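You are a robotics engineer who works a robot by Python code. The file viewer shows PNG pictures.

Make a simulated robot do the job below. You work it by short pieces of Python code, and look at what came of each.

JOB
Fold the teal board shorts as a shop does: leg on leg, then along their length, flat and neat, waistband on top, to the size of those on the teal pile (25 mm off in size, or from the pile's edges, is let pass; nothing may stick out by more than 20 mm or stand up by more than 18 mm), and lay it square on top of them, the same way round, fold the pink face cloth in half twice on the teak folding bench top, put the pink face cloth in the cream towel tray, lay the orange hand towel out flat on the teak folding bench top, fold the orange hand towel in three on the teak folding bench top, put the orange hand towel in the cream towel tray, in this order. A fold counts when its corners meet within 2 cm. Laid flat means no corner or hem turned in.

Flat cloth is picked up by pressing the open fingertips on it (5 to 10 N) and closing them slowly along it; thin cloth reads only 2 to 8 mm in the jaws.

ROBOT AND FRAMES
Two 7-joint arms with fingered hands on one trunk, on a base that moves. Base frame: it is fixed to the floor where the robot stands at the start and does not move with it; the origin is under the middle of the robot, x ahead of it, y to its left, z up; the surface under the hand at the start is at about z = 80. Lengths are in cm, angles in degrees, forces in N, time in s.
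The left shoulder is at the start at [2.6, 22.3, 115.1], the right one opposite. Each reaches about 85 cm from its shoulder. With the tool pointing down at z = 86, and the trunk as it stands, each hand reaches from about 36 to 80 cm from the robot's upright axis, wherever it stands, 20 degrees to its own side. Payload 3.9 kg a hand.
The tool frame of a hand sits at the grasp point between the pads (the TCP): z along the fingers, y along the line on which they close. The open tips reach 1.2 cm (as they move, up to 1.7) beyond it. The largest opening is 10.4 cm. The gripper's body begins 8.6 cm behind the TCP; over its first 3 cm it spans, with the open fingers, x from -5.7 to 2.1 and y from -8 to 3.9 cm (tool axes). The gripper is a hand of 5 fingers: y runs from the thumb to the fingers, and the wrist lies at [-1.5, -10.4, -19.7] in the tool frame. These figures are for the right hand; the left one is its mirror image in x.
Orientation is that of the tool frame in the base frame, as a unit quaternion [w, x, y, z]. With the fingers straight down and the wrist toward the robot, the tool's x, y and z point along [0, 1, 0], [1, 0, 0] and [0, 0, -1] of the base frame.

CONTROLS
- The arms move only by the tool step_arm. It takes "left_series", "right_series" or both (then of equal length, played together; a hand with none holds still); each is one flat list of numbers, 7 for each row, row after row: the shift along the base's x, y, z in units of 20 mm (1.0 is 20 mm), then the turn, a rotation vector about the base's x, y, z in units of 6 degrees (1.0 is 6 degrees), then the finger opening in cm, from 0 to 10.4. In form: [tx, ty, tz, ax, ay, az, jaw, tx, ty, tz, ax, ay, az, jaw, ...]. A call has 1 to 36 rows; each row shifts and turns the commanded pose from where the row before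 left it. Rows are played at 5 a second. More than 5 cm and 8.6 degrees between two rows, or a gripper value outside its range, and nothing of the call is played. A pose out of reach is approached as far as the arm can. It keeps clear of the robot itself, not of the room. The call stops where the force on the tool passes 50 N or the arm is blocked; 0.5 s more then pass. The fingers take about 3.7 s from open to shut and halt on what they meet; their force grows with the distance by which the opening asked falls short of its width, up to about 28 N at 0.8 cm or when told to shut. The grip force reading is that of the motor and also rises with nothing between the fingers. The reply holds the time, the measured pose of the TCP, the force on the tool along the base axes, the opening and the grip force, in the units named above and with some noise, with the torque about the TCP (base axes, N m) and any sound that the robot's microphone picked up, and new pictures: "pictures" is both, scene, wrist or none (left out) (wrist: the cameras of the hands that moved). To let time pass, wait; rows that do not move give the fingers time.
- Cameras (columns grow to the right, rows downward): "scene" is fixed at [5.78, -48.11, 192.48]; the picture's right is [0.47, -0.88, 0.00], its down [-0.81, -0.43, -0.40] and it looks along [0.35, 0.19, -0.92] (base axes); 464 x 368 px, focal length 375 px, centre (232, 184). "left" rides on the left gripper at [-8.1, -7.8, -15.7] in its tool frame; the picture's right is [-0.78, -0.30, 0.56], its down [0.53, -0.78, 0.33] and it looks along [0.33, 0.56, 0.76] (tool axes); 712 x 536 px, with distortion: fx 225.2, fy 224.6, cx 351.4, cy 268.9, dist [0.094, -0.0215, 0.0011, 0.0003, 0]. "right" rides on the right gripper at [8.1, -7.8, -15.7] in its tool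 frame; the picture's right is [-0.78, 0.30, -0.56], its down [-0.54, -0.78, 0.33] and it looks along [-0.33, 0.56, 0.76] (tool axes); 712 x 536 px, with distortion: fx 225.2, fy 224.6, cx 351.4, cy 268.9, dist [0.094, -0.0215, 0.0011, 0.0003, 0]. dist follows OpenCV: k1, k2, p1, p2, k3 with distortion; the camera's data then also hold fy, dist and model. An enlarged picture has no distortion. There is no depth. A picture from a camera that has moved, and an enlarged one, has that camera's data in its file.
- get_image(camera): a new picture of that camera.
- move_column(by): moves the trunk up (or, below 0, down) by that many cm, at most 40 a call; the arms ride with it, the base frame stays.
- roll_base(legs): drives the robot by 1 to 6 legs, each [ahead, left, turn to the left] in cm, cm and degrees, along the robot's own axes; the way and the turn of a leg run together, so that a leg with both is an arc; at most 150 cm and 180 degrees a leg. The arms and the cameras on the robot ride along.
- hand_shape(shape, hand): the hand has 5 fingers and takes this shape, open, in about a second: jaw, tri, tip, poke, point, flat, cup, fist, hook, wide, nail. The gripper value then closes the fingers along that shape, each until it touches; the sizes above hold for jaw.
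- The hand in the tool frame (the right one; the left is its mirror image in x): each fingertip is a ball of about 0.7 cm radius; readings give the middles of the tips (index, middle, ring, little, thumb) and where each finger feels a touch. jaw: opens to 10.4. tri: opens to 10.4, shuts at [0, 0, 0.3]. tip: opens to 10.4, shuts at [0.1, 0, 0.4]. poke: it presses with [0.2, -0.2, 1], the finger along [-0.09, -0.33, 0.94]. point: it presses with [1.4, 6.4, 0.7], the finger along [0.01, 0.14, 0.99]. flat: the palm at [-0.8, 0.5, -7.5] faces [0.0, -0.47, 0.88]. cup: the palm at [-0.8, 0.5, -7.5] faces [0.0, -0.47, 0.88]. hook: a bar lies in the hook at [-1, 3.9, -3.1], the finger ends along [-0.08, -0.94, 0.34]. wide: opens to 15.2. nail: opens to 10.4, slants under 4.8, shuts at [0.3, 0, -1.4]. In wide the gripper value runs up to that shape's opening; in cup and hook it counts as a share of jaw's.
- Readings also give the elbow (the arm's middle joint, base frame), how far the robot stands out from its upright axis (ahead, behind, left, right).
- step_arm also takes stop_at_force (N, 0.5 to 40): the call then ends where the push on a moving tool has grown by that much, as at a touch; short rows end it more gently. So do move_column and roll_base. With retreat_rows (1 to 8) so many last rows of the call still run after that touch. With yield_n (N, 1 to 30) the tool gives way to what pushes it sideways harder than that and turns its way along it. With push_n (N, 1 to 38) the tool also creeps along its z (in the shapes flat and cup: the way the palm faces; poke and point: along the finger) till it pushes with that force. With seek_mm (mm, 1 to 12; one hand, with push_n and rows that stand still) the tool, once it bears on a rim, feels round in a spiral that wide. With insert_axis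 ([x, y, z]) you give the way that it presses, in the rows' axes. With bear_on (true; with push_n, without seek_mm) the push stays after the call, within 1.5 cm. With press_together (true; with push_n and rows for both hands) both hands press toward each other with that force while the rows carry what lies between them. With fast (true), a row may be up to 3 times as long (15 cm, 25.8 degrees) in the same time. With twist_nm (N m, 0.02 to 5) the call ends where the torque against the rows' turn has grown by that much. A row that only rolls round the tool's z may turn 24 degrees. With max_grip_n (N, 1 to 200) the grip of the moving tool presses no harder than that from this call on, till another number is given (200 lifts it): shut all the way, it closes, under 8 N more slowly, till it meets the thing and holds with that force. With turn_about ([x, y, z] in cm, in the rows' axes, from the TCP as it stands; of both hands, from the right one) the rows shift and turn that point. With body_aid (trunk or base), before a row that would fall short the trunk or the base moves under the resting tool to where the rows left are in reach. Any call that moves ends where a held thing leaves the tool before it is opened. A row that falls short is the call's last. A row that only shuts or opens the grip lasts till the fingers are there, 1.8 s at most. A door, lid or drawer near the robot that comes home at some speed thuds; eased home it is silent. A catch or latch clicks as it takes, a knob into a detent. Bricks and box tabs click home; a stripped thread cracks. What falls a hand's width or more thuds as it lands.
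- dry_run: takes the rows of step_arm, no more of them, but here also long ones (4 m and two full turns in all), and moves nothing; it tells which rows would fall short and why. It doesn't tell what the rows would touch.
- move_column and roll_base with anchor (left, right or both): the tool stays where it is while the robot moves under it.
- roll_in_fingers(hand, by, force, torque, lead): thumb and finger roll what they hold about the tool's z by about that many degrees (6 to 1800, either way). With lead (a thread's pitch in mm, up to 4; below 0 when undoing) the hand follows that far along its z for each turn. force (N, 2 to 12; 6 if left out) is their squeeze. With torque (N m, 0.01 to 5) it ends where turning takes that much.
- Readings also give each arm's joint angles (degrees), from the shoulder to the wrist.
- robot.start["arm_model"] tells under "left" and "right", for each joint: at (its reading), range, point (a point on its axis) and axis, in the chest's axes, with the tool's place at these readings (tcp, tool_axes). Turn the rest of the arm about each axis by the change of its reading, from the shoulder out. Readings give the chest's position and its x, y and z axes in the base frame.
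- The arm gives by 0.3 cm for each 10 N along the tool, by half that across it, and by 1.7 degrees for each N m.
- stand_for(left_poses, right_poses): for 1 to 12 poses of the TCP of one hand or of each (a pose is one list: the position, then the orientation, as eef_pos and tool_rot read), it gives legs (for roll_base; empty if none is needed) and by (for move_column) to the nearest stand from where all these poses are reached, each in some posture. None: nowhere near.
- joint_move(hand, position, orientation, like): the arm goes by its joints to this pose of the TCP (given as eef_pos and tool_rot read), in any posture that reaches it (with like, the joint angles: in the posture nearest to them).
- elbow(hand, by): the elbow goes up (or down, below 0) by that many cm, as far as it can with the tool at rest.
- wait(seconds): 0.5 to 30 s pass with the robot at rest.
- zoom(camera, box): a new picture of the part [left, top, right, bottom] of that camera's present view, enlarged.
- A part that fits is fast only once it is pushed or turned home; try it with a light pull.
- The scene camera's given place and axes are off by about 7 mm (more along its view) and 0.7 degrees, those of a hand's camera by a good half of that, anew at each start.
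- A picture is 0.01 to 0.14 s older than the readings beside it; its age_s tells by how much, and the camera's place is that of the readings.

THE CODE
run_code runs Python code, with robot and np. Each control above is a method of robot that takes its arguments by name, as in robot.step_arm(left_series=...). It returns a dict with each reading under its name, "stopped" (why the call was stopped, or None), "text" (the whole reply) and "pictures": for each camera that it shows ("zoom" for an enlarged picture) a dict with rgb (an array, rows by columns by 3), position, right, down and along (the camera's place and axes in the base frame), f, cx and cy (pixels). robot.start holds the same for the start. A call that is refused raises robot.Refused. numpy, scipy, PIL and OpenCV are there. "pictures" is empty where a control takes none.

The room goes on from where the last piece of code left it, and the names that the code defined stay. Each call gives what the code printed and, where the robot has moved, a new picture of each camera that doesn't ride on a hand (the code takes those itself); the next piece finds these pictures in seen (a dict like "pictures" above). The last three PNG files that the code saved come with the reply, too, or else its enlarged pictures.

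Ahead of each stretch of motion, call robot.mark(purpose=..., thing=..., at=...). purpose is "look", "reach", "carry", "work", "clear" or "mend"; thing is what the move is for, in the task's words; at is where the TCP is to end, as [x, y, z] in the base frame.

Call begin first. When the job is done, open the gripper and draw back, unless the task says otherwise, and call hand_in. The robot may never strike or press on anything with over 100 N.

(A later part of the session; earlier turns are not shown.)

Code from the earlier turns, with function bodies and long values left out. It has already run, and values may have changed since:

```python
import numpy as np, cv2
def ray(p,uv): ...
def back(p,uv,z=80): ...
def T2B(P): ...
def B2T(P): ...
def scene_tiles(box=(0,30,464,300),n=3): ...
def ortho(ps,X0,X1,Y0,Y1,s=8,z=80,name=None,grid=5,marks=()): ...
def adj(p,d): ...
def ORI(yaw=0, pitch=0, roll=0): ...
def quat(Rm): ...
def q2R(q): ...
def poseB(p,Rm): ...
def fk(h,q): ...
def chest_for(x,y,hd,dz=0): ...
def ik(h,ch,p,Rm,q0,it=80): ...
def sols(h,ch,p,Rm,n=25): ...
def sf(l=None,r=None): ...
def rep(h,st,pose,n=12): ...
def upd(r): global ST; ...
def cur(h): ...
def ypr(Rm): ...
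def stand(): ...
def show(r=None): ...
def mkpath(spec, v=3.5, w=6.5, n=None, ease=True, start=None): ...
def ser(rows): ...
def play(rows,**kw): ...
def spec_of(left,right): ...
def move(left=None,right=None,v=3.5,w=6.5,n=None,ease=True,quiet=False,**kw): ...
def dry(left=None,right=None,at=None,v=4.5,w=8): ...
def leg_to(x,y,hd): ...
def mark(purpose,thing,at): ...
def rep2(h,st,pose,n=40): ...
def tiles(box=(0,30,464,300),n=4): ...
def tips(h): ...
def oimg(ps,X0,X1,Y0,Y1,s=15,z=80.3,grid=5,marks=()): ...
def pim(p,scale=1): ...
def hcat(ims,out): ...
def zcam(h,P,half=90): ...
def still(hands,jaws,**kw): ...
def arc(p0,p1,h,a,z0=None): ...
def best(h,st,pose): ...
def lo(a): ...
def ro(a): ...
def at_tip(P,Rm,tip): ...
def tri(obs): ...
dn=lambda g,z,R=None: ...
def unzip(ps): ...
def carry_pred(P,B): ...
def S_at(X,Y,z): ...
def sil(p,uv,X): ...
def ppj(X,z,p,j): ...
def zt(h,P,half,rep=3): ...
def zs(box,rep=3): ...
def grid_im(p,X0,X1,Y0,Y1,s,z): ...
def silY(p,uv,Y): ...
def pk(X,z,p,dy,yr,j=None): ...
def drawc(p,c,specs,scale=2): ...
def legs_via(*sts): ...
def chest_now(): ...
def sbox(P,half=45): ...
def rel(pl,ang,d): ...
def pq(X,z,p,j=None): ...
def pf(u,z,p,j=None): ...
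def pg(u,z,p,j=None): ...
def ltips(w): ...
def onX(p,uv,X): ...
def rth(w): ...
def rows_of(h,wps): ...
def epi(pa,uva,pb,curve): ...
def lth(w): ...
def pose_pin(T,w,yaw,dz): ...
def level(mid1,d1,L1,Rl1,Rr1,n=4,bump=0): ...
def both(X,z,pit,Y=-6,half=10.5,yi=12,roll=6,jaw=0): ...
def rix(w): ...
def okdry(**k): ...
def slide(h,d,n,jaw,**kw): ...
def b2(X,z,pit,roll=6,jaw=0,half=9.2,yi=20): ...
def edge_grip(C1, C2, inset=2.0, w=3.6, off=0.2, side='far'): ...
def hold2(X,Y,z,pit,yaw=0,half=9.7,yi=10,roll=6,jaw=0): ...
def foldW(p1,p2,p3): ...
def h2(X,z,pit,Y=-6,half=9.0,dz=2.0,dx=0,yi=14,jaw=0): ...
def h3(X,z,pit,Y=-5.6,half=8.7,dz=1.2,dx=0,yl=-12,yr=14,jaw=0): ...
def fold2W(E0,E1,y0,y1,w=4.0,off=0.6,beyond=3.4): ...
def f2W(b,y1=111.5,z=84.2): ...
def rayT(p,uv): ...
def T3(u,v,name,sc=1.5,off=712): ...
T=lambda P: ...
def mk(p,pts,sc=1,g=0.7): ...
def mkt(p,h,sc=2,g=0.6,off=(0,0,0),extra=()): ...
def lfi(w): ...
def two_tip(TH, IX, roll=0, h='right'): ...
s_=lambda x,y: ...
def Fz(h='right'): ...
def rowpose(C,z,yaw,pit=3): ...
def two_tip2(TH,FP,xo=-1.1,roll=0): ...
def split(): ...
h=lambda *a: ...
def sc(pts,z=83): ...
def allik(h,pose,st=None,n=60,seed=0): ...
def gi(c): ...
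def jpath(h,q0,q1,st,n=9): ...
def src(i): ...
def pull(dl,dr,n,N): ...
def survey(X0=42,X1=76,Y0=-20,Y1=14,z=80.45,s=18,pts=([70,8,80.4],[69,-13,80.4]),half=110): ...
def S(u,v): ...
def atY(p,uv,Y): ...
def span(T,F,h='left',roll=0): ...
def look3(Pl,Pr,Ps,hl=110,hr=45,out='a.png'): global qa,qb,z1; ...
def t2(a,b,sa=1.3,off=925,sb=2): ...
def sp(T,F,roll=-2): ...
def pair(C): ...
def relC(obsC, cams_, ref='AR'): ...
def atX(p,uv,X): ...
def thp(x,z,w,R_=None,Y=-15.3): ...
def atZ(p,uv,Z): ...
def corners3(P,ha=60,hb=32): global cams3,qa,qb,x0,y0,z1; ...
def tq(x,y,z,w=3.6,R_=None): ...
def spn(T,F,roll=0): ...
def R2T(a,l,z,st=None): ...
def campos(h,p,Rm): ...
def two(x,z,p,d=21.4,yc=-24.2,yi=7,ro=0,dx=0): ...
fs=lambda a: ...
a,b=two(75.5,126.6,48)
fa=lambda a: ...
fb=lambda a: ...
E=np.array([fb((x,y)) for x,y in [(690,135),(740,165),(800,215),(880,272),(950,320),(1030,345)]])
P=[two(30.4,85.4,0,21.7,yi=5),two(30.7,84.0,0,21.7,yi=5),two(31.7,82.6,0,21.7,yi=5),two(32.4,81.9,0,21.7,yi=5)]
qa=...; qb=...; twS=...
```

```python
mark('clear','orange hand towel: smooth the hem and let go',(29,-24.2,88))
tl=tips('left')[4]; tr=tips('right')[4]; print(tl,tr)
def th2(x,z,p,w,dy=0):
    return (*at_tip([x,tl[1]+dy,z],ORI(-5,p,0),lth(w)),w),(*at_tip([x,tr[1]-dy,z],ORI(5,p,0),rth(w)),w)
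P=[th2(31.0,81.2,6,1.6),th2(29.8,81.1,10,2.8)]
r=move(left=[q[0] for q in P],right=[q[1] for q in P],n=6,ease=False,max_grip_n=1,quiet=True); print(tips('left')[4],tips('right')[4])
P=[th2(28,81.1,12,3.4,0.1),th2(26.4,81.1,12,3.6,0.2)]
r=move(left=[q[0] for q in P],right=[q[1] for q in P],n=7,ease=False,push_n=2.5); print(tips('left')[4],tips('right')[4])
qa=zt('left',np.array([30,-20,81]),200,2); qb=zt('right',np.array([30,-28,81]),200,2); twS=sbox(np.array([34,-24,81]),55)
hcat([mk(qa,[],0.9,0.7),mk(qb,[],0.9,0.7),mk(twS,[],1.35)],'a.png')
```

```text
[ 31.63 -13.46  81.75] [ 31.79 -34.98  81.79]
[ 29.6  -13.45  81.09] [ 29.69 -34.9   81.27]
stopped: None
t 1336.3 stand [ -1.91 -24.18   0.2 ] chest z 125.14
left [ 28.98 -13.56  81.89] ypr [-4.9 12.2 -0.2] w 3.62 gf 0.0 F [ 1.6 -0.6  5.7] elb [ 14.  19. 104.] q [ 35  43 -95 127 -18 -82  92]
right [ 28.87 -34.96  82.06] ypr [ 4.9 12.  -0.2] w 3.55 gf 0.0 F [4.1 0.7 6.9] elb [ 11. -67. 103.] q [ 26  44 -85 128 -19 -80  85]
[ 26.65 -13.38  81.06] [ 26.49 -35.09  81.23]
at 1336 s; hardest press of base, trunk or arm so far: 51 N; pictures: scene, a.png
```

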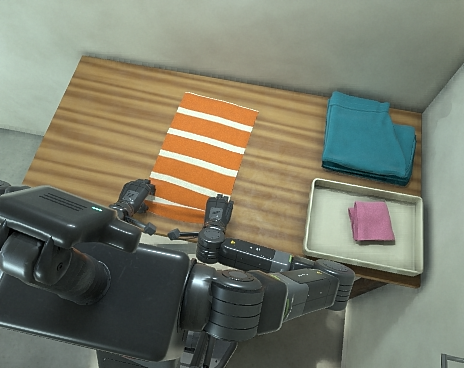

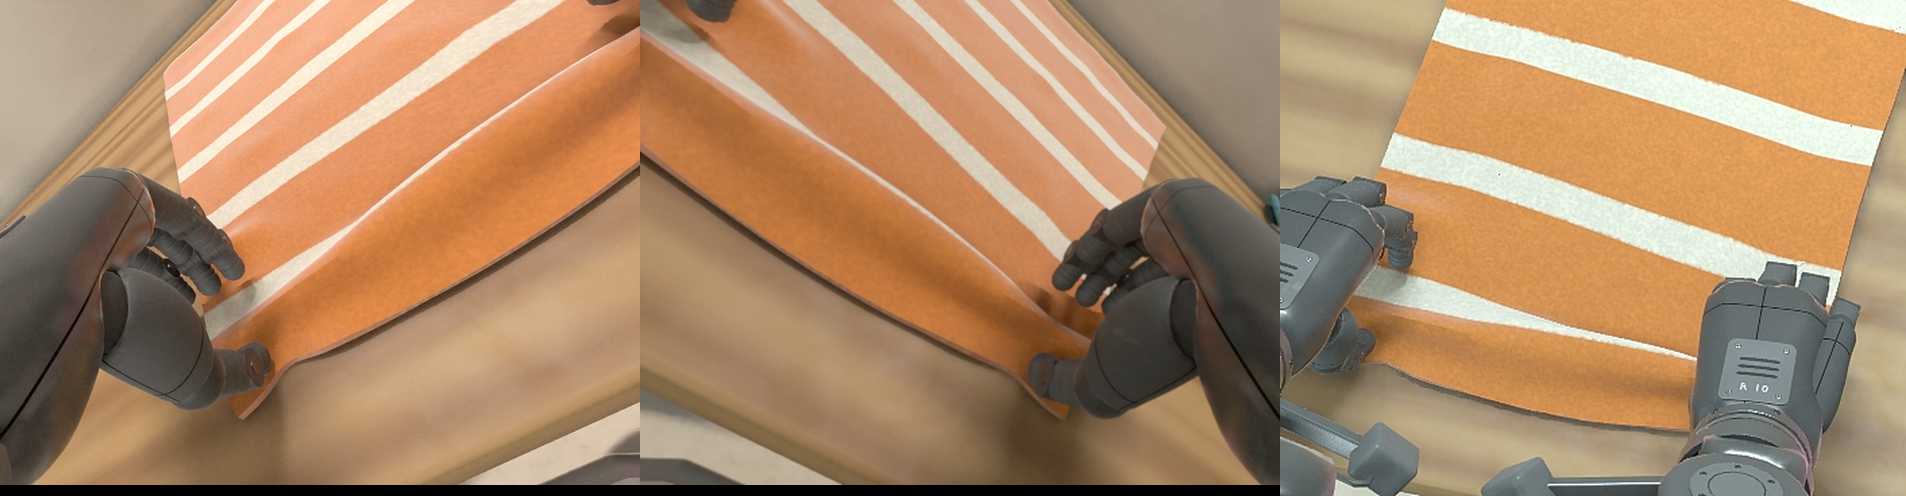

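```python
pl,Rl_=cur('left'); pr,Rr_=cur('right')
r=move(left=[(pl+[0.5,0.3,5],Rl_,3.6)],right=[(pr+[0.5,-0.3,5],Rr_,3.6)],v=1.6)
qa=zt('left',np.array([29,-33,81]),70,3); qb=zt('right',np.array([29,-34,81]),130,3); twS=sbox(np.array([34,-26,81]),55)
hcat([mk(qa,[],0.9,0.7),mk(qb,[],0.9,0.7),mk(twS,[],1.35)],'a.png')
zs_=sbox(np.array([34,-81,84]),75); oimg([zs_],18,50,-101,-60,s=18,z=86,grid=2).save('b.png')
```

```text
stopped: None
t 1337.7 stand [ -1.92 -24.19   0.2 ] chest z 125.24
left [ 29.33 -13.16  86.6 ] ypr [-4.9 12.1 -0.1] w 3.68 gf 0.1 F [-0.  -0.4 -0.1] elb [ 15.  20. 106.] q [ 38  44 -92 135 -12 -87  88]
right [ 29.2  -35.35  86.74] ypr [ 5.  11.9 -0.3] w 3.58 gf 0.0 F [ 1.2  0.6 -0.6] elb [ 11. -68. 104.] q [ 29  45 -82 135 -14 -85  81]
at 1338 s; hardest press of base, trunk or arm so far: 51 N; pictures: scene, a.png, b.png
```

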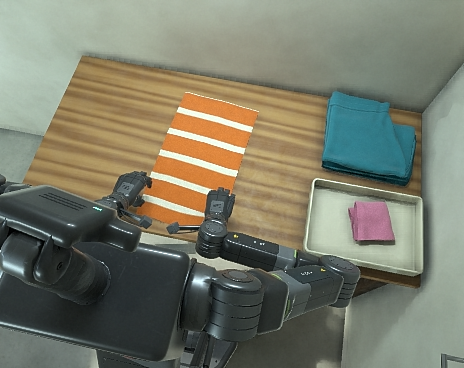

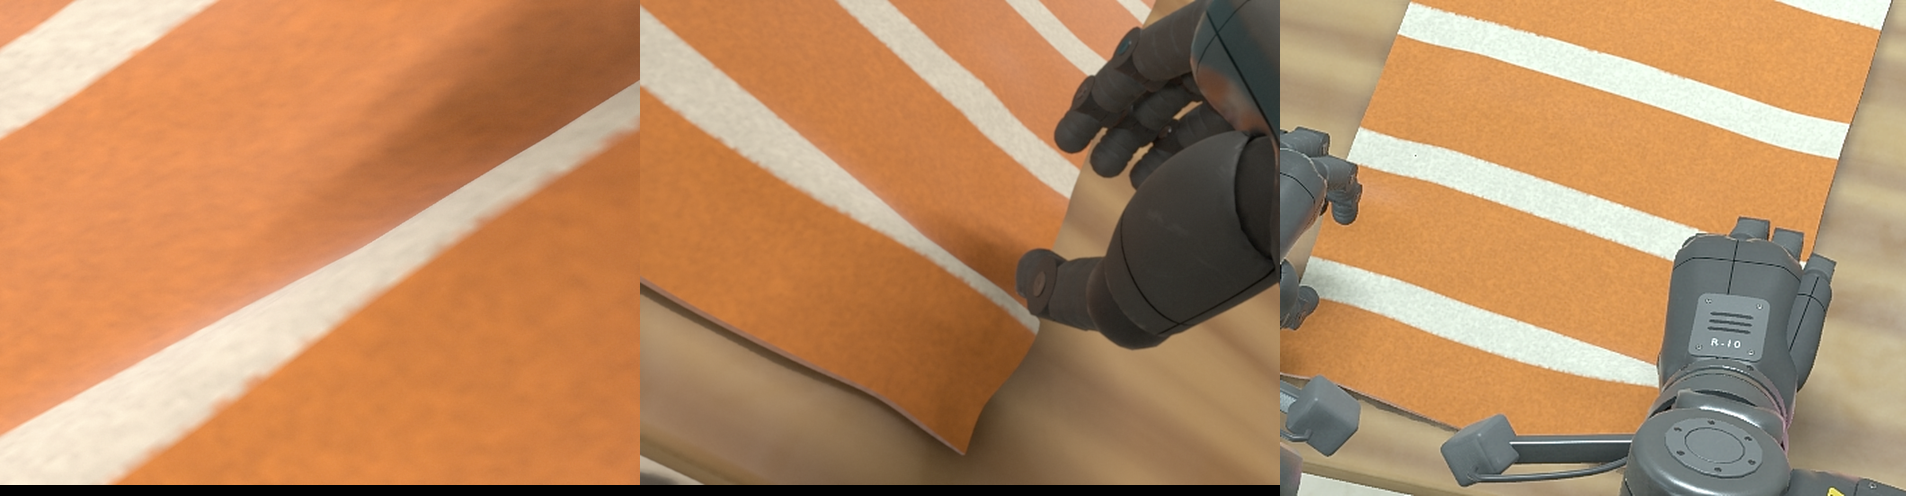

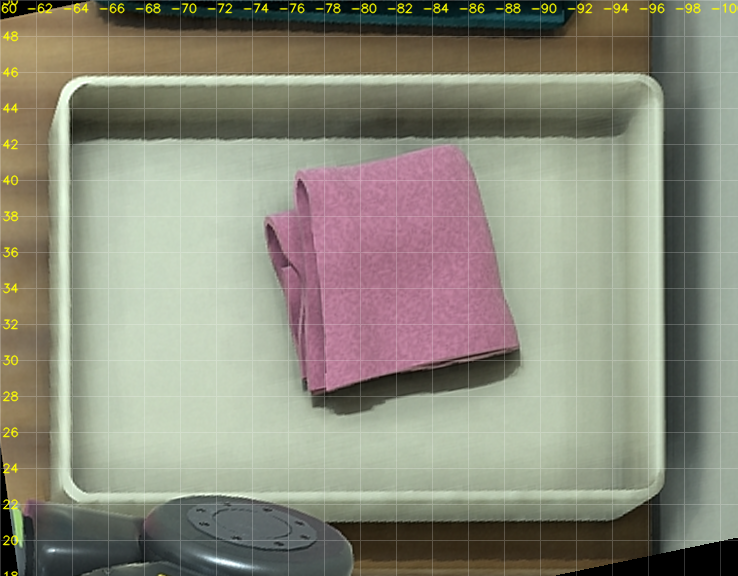

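```python
twS=sbox(np.array([49,-25,80.4]),92)
qb=zt('right',np.array([32,-32,80.4]),230,2); qa=zt('left',np.array([32,-17,80.4]),230,2)
hcat([oimg([twS],18,80,-44,-4,s=14,z=80.4),oimg([qa],18,50,-44,-4,s=16,z=80.5),oimg([qb],18,50,-44,-4,s=16,z=80.4)],'a.png')
```

```text
at 1338 s; hardest press of base, trunk or arm so far: 51 N; pictures: a.png
```

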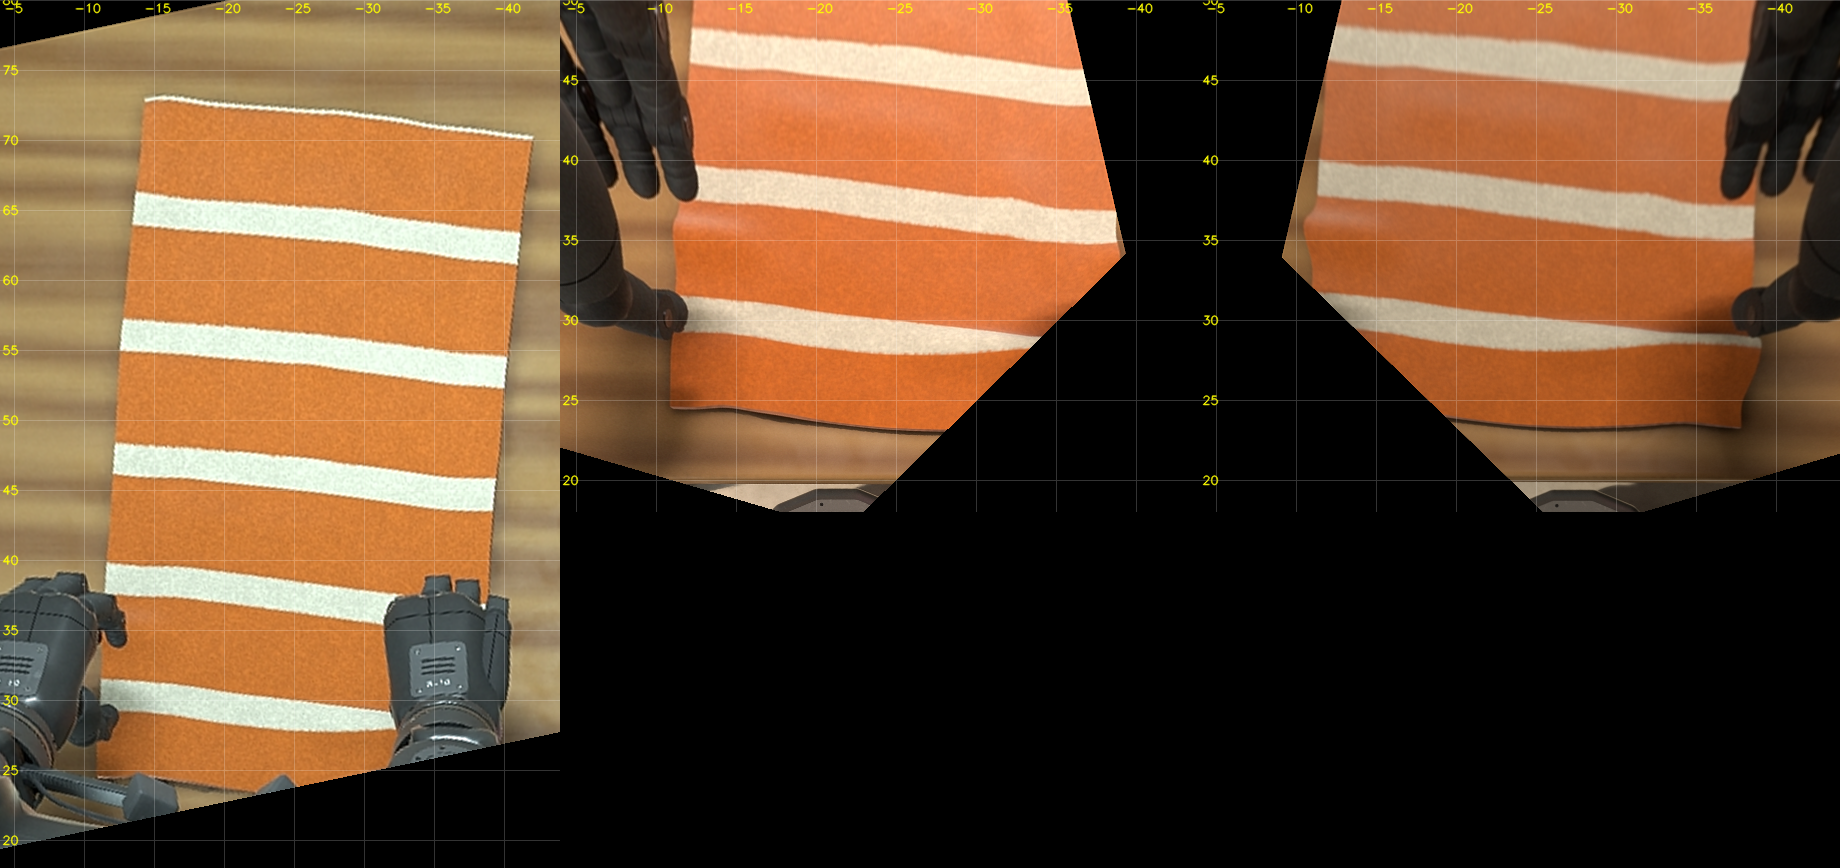

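```python
mark('work','orange hand towel: smooth it flat',(30,-24.5,81.5))
RLs=ORI(-5,0.5,0); RRs=ORI(-2,0.5,0)
gl=at_tip([31.0,-13.9,81.3],RLs,lth(7.5)); gr=at_tip([24.9,-35.0,81.3],RRs,rth(6.2))
L1=[(gl[0]+[-1.5,0,3],ORI(-5,4,0),7.0),(gl[0],RLs,7.5)]; R1=[(gr[0]+[0,0,3],ORI(0,4,0),5.8),(gr[0],RRs,6.2)]
if okdry(left=L1,right=R1):
    r=move(left=L1,right=R1,n=8,quiet=True)
    r=play({'left':np.array([[0,0,0,0,0,0,7.5]]*2+[[0,0,0,0,0,0,j] for j in np.linspace(7.8,8.9,5)]),'right':np.array([[0,0,0,0,0,0,6.2]]*2+[[-0.04,0,0,0,0,0,j] for j in np.linspace(6.7,8.7,5)])},push_n=5,max_grip_n=4); show(r)
    print(tips('left').round(1),tips('right').round(1))
    qb=zt('right',np.array([29,-32,80.4]),200,2); qa=zt('left',np.array([34,-17,80.4]),200,2)
    hcat([mk(qa,[],1.2,0.7),mk(qb,[],1.2,0.7)],'a.png')
```

```text
stopped: None
t 1342.7 stand [ -1.92 -24.19   0.2 ] chest z 125.21
left [ 35.62 -14.38  81.28] ypr [-5.2  0.7 -0.1] w 9.09 gf 0.1 F [-1.6 -0.3  5.3] elb [ 18.  17. 106.] q [ 44  39 -87 116   9 -74  82]
right [ 28.4  -34.98  81.45] ypr [-1.9  0.7 -0.2] w 8.48 gf 2.7 F [ 0.8 -0.   4.7] elb [ 12. -66. 102.] q [ 28  40 -79 126  -3 -87  83]
[[ 40.7 -15.4  81. ]
 [ 41.  -13.8  81. ]
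 [ 41.  -12.1  81.2]
 [ 40.9 -10.7  82.9]
 [ 30.1 -13.8  80.9]] [[ 33.1 -34.6  81.1]
 [ 33.4 -36.2  81.1]
 [ 32.9 -37.9  81.5]
 [ 33.  -39.4  82.8]
 [ 23.5 -34.9  81.1]]
at 1343 s; hardest press of base, trunk or arm so far: 51 N; pictures: scene, a.png
```

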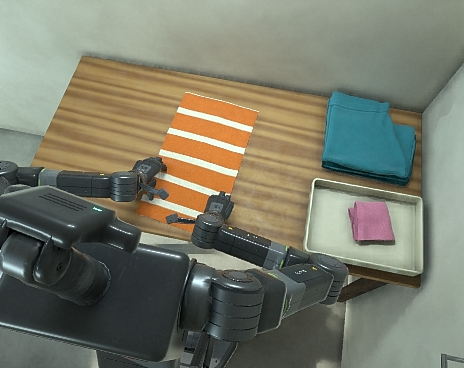

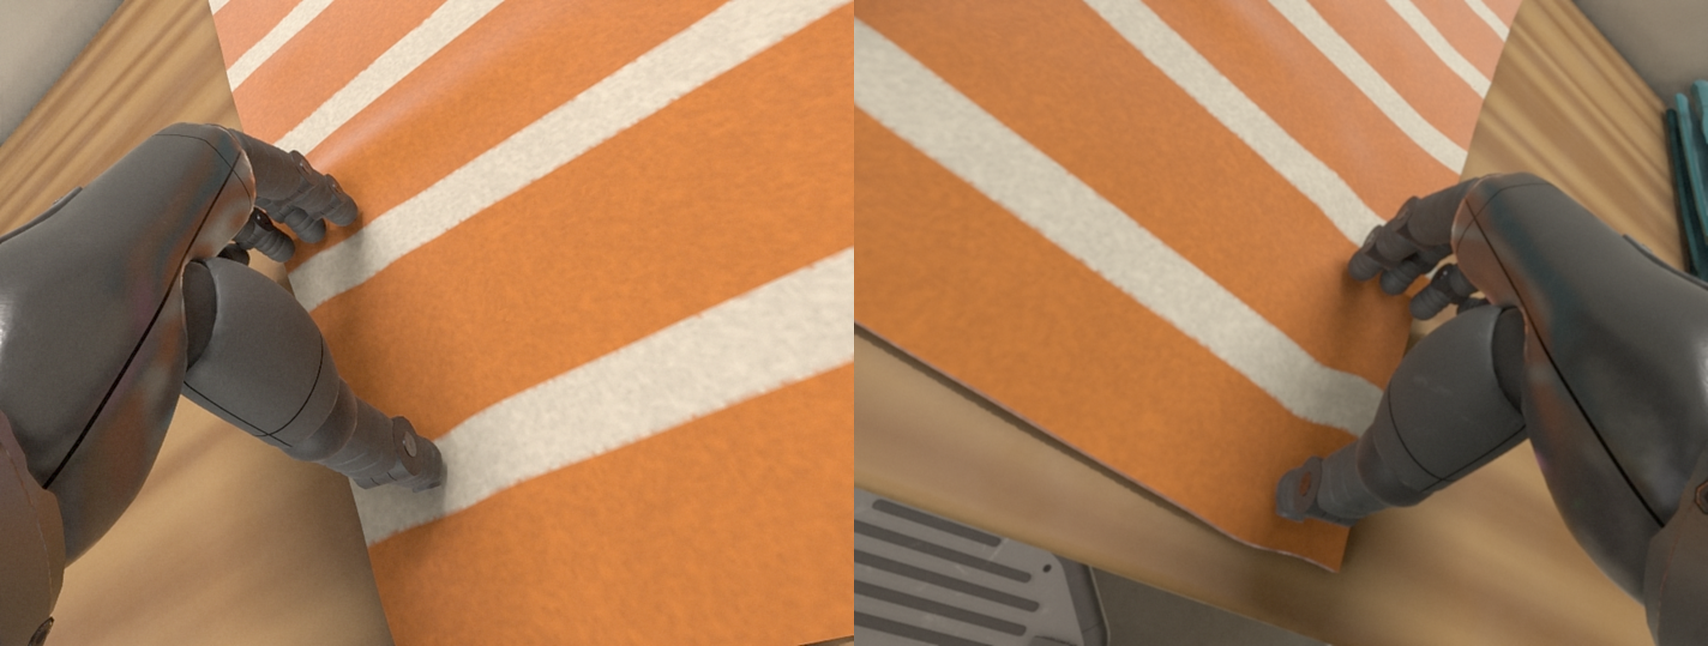

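```python
pl,Rl_=cur('left'); pr,Rr_=cur('right')
r=move(left=[(pl+[-0.9,0.1,0],Rl_,9.1)],right=[(pr+[0,0,1.2],Rr_,8.9)],n=3,quiet=True)
mark('clear','orange hand towel',(28,-24.5,87))
r=move(left=[(pl+[-1.0,0.1,2.5],Rl_,8.8),((29,-13.3,87),ORI(-5,4,0),4.5)],right=[(pr+[0,0,4],Rr_,7),((27.5,-35.3,87),ORI(-2,4,0),4.5)],n=10)
twS=sbox(np.array([49,-25,80.4]),92)
qb=zt('right',np.array([29,-32,80.4]),260,2); qa=zt('left',np.array([30,-17,80.4]),260,2)
hcat([oimg([twS],18,80,-44,-4,s=14,z=80.4),oimg([qa],18,50,-44,-4,s=16,z=80.5),oimg([qb],18,50,-44,-4,s=16,z=80.4)],'a.png')
```

```text
stopped: None
t 1346.4 stand [ -1.91 -24.18   0.2 ] chest z 125.22
left [ 28.74 -13.17  86.62] ypr [-5.2  3.7  0.2] w 4.64 gf 0.1 F [ 0.1 -0.5 -0.5] elb [ 16.  20. 106.] q [ 41  44 -89 135   2 -88  85]
right [ 27.46 -35.28  87.  ] ypr [-2.2  3.8  0.2] w 4.48 gf 0.0 F [ 1.5  0.2 -0.2] elb [ 12. -66. 103.] q [ 29  41 -78 137  -4 -96  83]
at 1346 s; hardest press of base, trunk or arm so far: 51 N; pictures: scene, a.png
```

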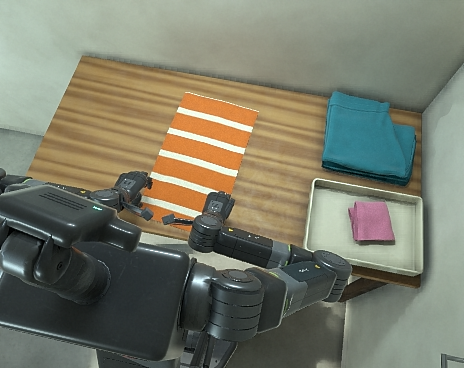

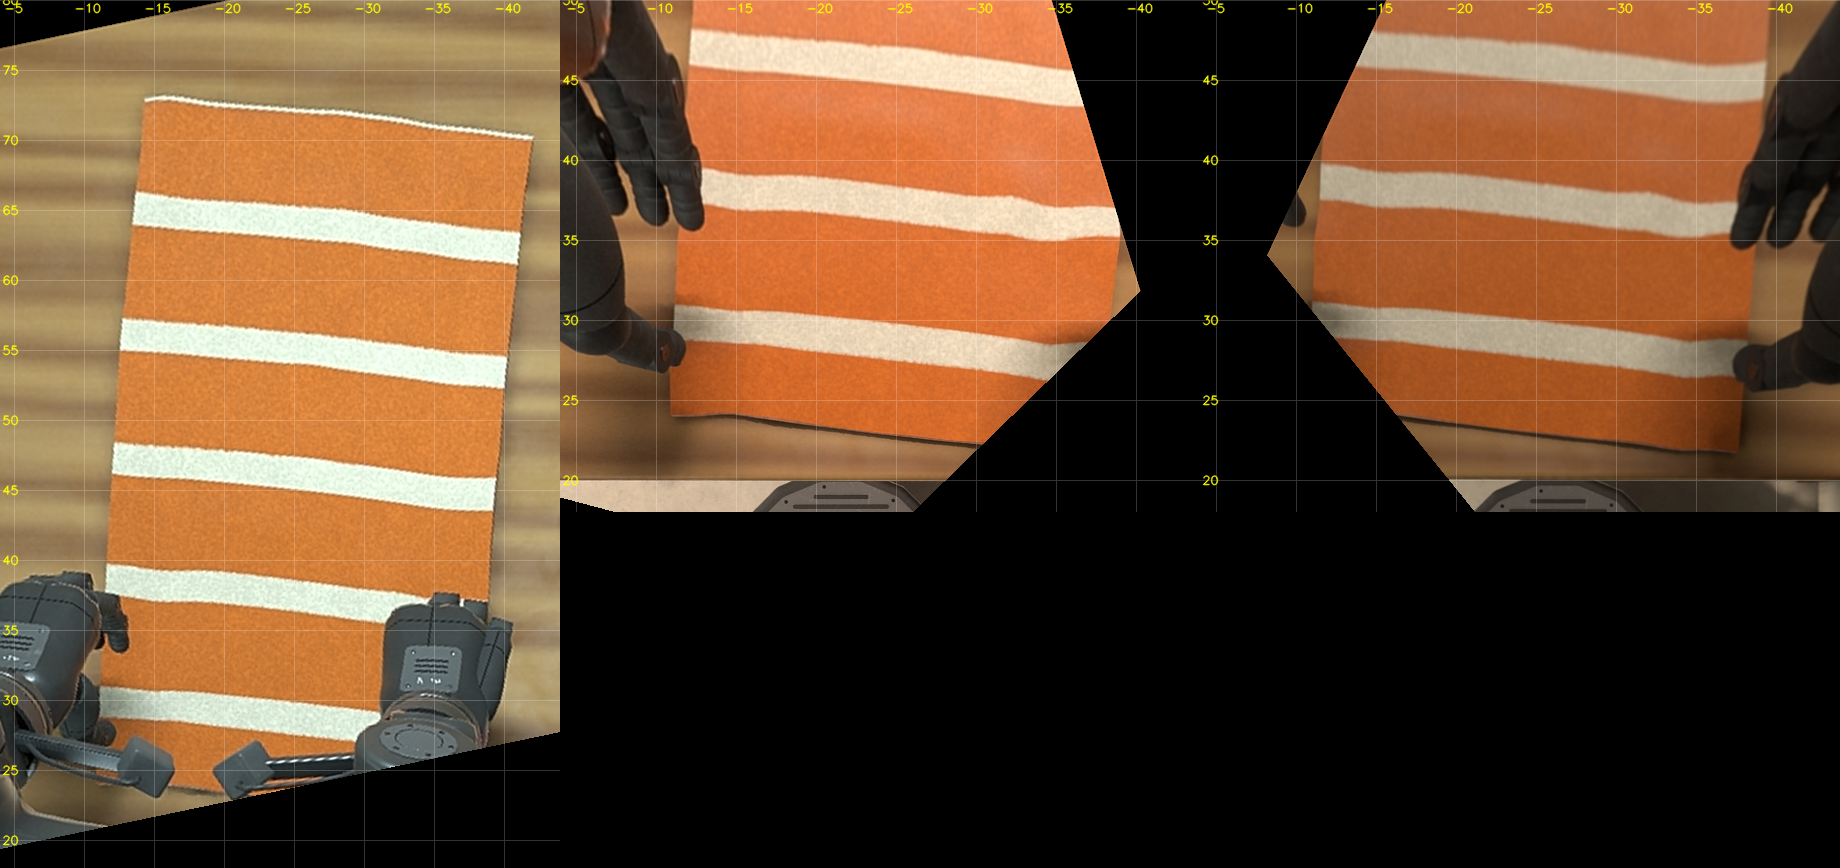

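```python
r=upd(robot.wait(seconds=1.5))
mark('reach','orange hand towel: near corners, for the first fold',(25.3,-24,81.4))
yl,yr=-7.5,-2.0; wj=3.1
gl=at_tip([24.2,-12.9,81.25],ORI(yl,1.5,0),lth(wj)); gr=at_tip([21.85,-35.0,81.25],ORI(yr,1.5,0),rth(wj))
L1=[(gl[0]+[0.3,0,1.8],gl[1],wj),(gl[0]+[0,0,0.3],gl[1],wj)]; R1=[(gr[0]+[0.3,0,1.8],gr[1],wj),(gr[0]+[0,0,0.3],gr[1],wj)]
if okdry(left=L1,right=R1):
    r=move(left=L1,right=R1,n=7); print(tips('left').round(2),tips('right').round(2))
    qb=zt('right',np.array([23,-35,80.6]),90,2); qa=zt('left',np.array([25,-13,80.6]),90,2)
    hcat([mk(qa,[],1.2,0.7),mk(qb,[],1.2,0.7)],'a.png')
```

```text
stopped: None
t 1349.7 stand [ -1.92 -24.18   0.2 ] chest z 125.22
left [ 26.52 -13.21  81.9 ] ypr [-7.2  2.   0. ] w 3.17 gf 0.0 F [ 0.1 -0.8 -0.2] elb [ 14.  20. 105.] q [ 36  44 -92 130  -4 -82  86]
right [ 24.14 -35.08  81.84] ypr [-2.2  1.8  0.1] w 3.17 gf 0.0 F [ 1.5  0.4 -0.2] elb [ 10. -66. 101.] q [ 23  41 -82 132 -11 -91  86]
[[ 28.65 -13.99  81.55]
 [ 28.99 -12.41  81.63]
 [ 29.16 -10.74  81.99]
 [ 29.63  -9.47  83.16]
 [ 24.24 -12.92  81.45]] [[ 26.42 -34.55  81.52]
 [ 26.4  -36.26  81.55]
 [ 26.29 -37.94  81.86]
 [ 26.4  -39.34  83.15]
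 [ 21.91 -34.92  81.5 ]]
at 1350 s; hardest press of base, trunk or arm so far: 51 N; pictures: scene, a.png
```

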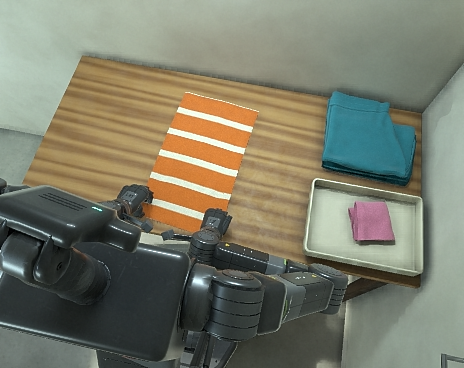

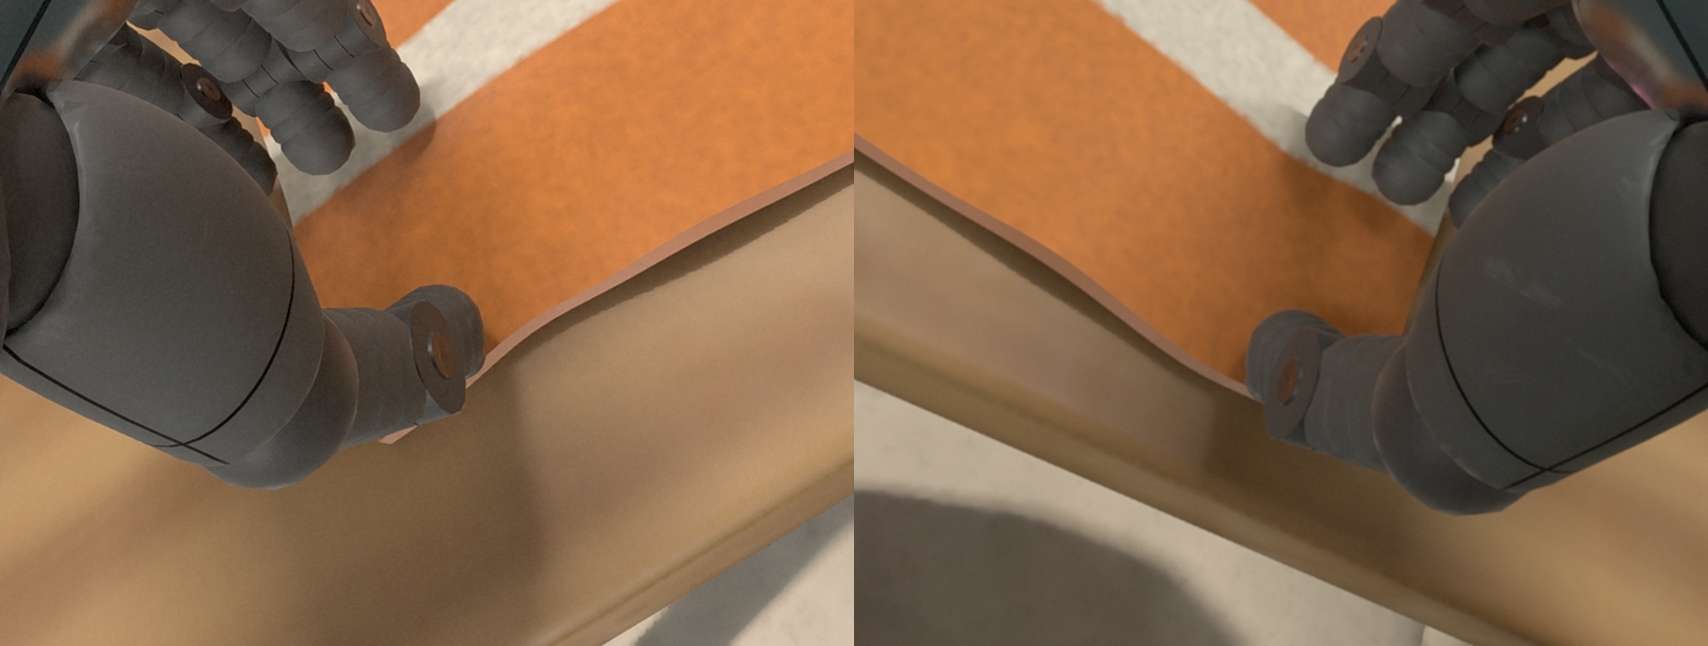

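```python
r=still(['left','right'],[wj]*3,push_n=6)
pl,_=cur('left'); pr,_=cur('right'); u=np.array([0.9966,-0.082,0])
L1=[(pl+u*d,ORI(yl,p_,0),j) for d,p_,j in [(0.45,2.5,2.2),(0.95,4,1.1),(1.2,5,0),(1.2,5,0)]]
R1=[(pr+u*d,ORI(yr,p_,0),j) for d,p_,j in [(0.45,2.5,2.2),(0.95,4,1.1),(1.2,5,0),(1.2,5,0)]]
r=move(left=L1,right=R1,n=11,ease=False,push_n=6,max_grip_n=9); print(tips('left').round(2),tips('right').round(2))
qb=zt('right',np.array([25,-33,81]),110,2); qa=zt('left',np.array([27,-15,81]),110,2)
hcat([mk(qa,[],1.2,0.7),mk(qb,[],1.2,0.7)],'a.png')
```

```text
stopped: None
t 1353.5 stand [ -1.92 -24.18   0.2 ] chest z 125.22
left [ 27.66 -13.37  81.25] ypr [-7.8  4.9 -0. ] w 1.34 gf 8.8 F [-1.5 -0.3  7.2] elb [ 14.  20. 105.] q [ 35  44 -92 128  -8 -79  86]
right [ 25.37 -35.02  81.35] ypr [-1.8  4.8 -0. ] w 1.54 gf 9.3 F [-0.3  1.   6.7] elb [ 10. -66. 101.] q [ 23  41 -83 130 -14 -88  86]
[[ 28.67 -14.13  81.08]
 [ 28.92 -12.44  81.09]
 [ 28.93 -10.85  81.33]
 [ 29.2   -9.34  82.54]
 [ 26.96 -13.4   81.11]] [[ 26.44 -34.47  81.19]
 [ 26.66 -36.13  81.23]
 [ 26.24 -37.73  81.45]
 [ 26.27 -39.31  82.6 ]
 [ 24.56 -34.91  81.21]]
at 1354 s; hardest press of base, trunk or arm so far: 51 N; pictures: scene, a.png
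```

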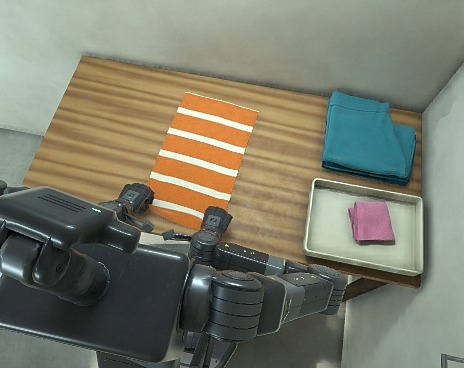

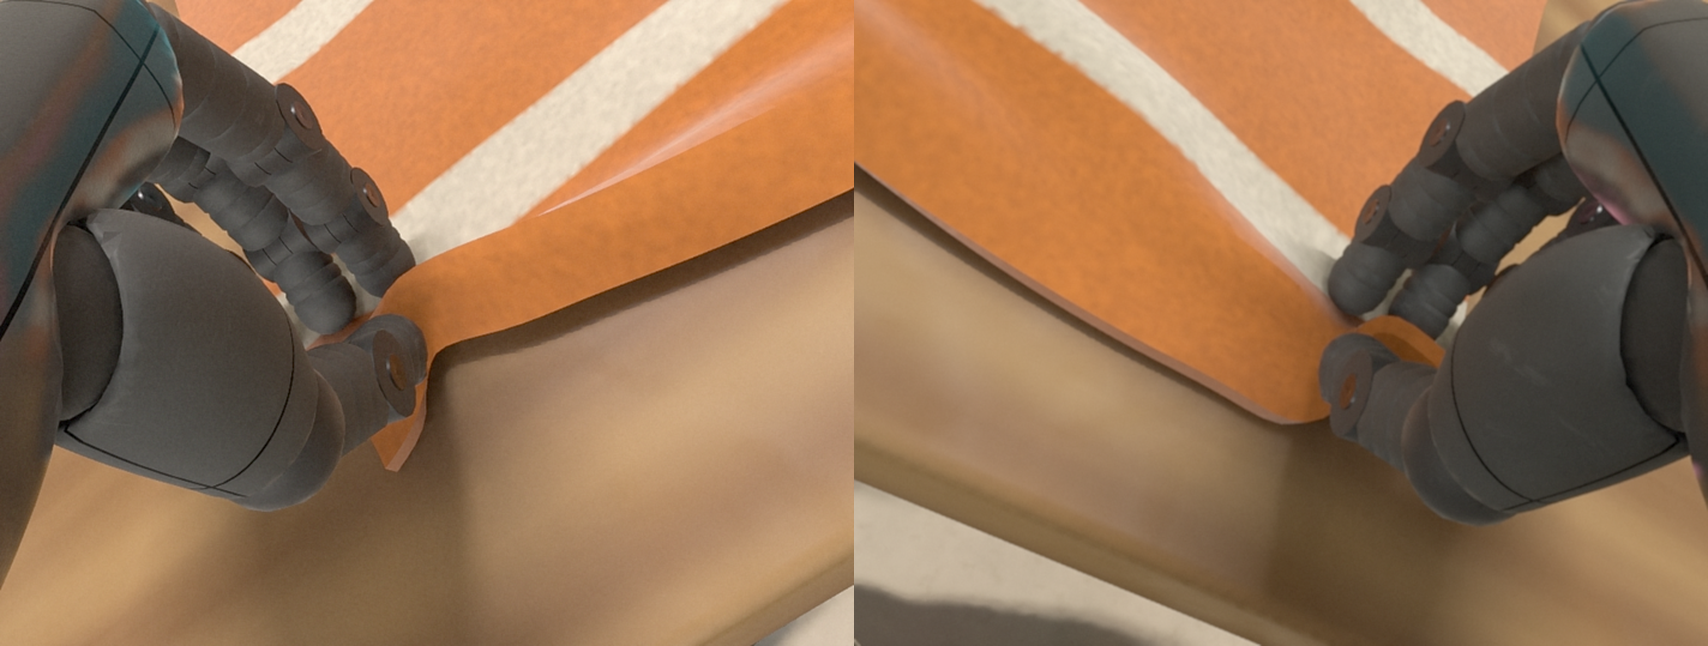

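```python
mark('work','orange hand towel: fold the near third over',(52,-26,83.5))
pl,_=cur('left'); pr,_=cur('right'); PL0,PR0=pl.copy(),pr.copy()
r=move(left=[(pl+u*0.8+[0,0,3.8],ORI(yl,2,0),0)],right=[(pr+u*0.8+[0,0,3.8],ORI(yr,2,0),0)],n=5); print(tips('left').round(2),tips('right').round(2))
qb=zt('right',cur('right')[0]+[0,2,-1],120,2); qa=zt('left',cur('left')[0]+[0,-2,-1],120,2)
hcat([mk(qa,[],1.2,0.7),mk(qb,[],1.2,0.7)],'a.png')
```

```text
stopped: None
t 1355.2 stand [ -1.92 -24.18   0.2 ] chest z 125.22
left [ 28.52 -13.38  84.74] ypr [-7.3  2.   0.1] w 0.96 gf 8.8 F [-0.5 -0.9 -0.4] elb [ 15.  20. 106.] q [ 39  44 -88 132   2 -84  83]
right [ 26.25 -35.27  84.85] ypr [-2.3  2.1 -0.4] w 0.86 gf 8.8 F [ 1.   0.9 -0.1] elb [ 11. -66. 102.] q [ 26  40 -78 134  -6 -94  82]
[[ 29.51 -14.06  84.34]
 [ 29.76 -12.44  84.53]
 [ 29.47 -10.84  84.7 ]
 [ 29.96  -9.22  85.91]
 [ 27.9  -13.34  84.56]] [[ 27.31 -34.72  84.63]
 [ 27.23 -36.41  84.61]
 [ 26.74 -37.99  84.92]
 [ 26.93 -39.59  86.12]
 [ 25.75 -35.23  84.71]]
at 1355 s; hardest press of base, trunk or arm so far: 51 N; pictures: scene, a.png
```

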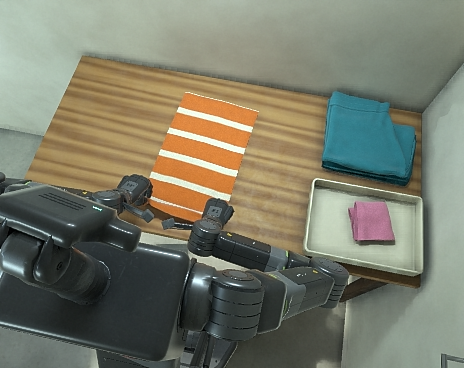

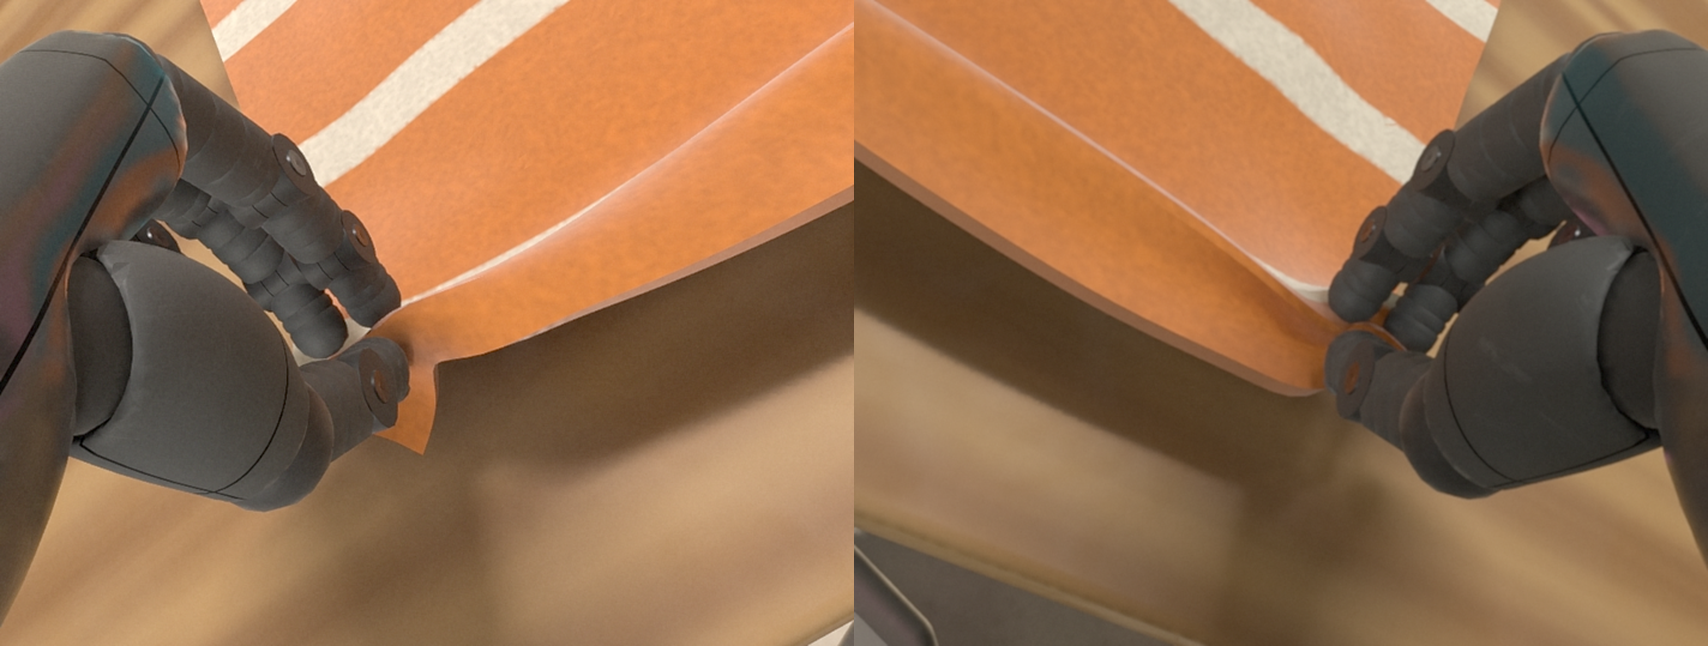

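```python
vv=np.array([0.082,0.9966,0])
def arc(t,z,p,e=0.25,dl=0,dr=0):
    a=PL0+u*(t+dl)+vv*e; b=PR0+u*(t+dr)-vv*e; a[2]=b[2]=z
    return (a,ORI(yl,p,0),0),(b,ORI(yr,p,0),0)
P=[arc(4.2,88.3,-4),arc(8,89.6,-10)]
st4=(8.5,-25.0,0.2)
Q=[arc(22,87.3,-28),arc(25.2,84.2,-35)]
print(okdry(left=[q[0] for q in Q],right=[q[1] for q in Q],at=st4))
if okdry(left=[q[0] for q in P],right=[q[1] for q in P]):
    r=move(left=[q[0] for q in P],right=[q[1] for q in P],v=1.5,w=4,quiet=True)
    r=upd(robot.roll_base(legs=[leg_to(*st4)])); show(r)
    qb=zt('right',cur('right')[0]+[0,4,-3],200,2); qa=zt('left',cur('left')[0]+[0,-4,-3],200,2); twS=sbox(np.array([48,-25,83]),65)
    hcat([mk(qa,[],0.9,0.7),mk(qb,[],0.9,0.7),mk(twS,[],1.35)],'a.png')
```

```text
True
stopped: None
t 1359.3 stand [  8.8  -24.85   0.  ] chest z 125.16
left [ 46.16 -14.65  89.58] ypr [ -7.4 -10.4   0.1] w 0.8 gf 9.4 F [-0.3 -1.2 -0.3] elb [ 31.  17. 110.] q [ 53  40 -77 121  35 -85  70]
right [ 43.81 -36.76  89.55] ypr [ -1.9 -10.2  -0. ] w 0.67 gf 9.1 F [ 1.5  0.9 -0.6] elb [ 27. -66. 105.] q [ 39  38 -64 126  27 -96  72]
at 1359 s; hardest press of base, trunk or arm so far: 51 N; pictures: scene, a.png
```

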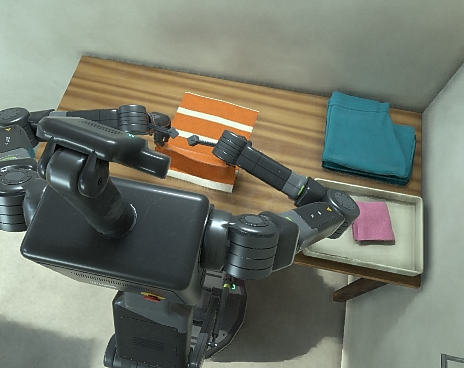

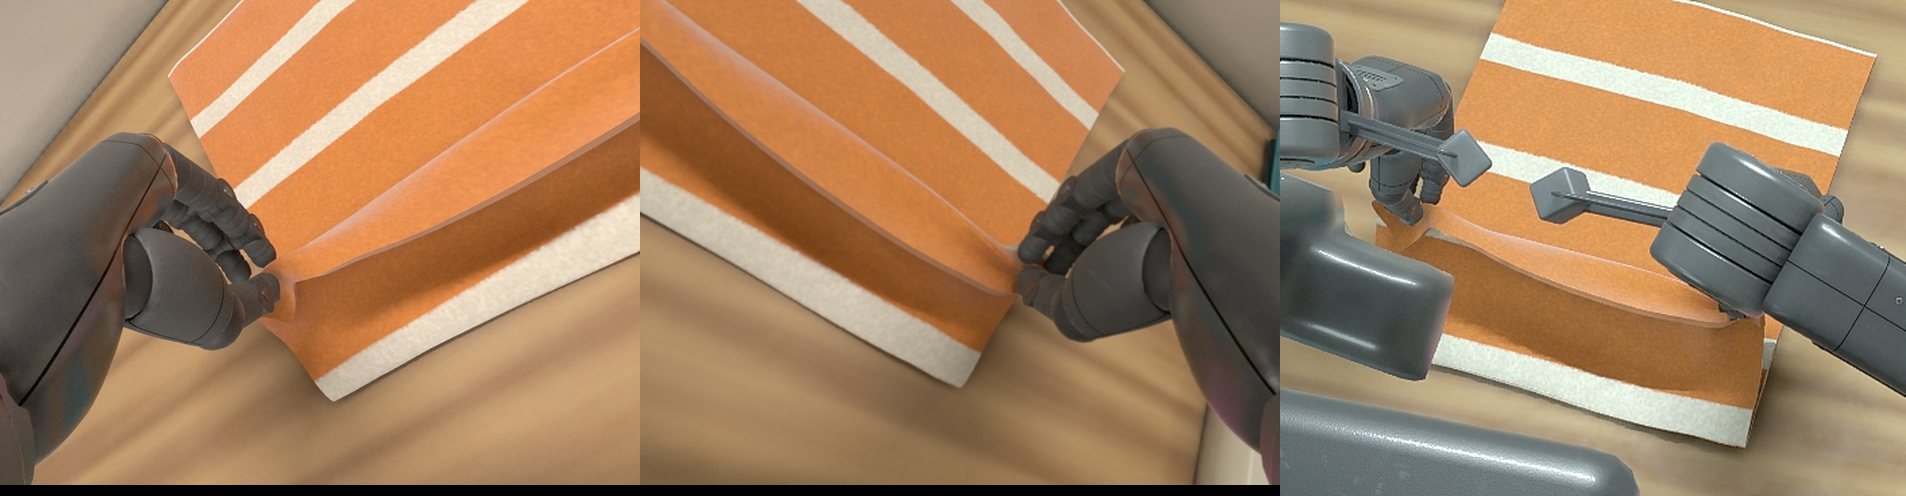

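```python
Q=[arc(21.3,87.6,-26),arc(23.8,84.4,-38)]
if okdry(left=[q[0] for q in Q],right=[q[1] for q in Q]):
    r=move(left=[q[0] for q in Q],right=[q[1] for q in Q],v=1.1,w=4.5)
    qb=zt('right',cur('right')[0]+[-2,4,-2],200,2); qa=zt('left',cur('left')[0]+[-2,-4,-2],200,2); twS=sbox(np.array([48,-25,82]),65)
    hcat([mk(qa,[],0.9,0.7),mk(qb,[],0.9,0.7),mk(twS,[],1.35)],'a.png'); oimg([twS],34,62,-44,-8,s=24,z=80.6,grid=2).save('b.png'); print(tips('left').round(2),tips('right').round(2))
```

```text
stopped: None
t 1361.6 stand [  8.79 -24.85   0.  ] chest z 125.16
left [ 51.4  -15.09  84.44] ypr [ -7.4 -38.1   0.1] w 0.64 gf 9.3 F [-0.3 -1.4 -0.1] elb [ 36.   9. 109.] q [ 58  24 -74  81  62 -87  46]
right [ 49.06 -37.19  84.45] ypr [ -1.7 -37.9   0.3] w 0.67 gf 8.7 F [1.3 0.8 0. ] elb [ 32. -61. 105.] q [ 46  28 -59  90  52 -95  51]
[[ 51.77 -15.74  83.56]
 [ 52.1  -14.11  83.7 ]
 [ 52.2  -12.46  84.07]
 [ 53.26 -10.98  84.93]
 [ 50.66 -15.13  84.77]] [[ 49.75 -36.58  83.48]
 [ 49.57 -38.26  83.63]
 [ 49.37 -39.96  84.13]
 [ 50.38 -41.5   84.93]
 [ 48.59 -37.16  84.67]]
at 1362 s; hardest press of base, trunk or arm so far: 51 N; pictures: scene, a.png, b.png
```

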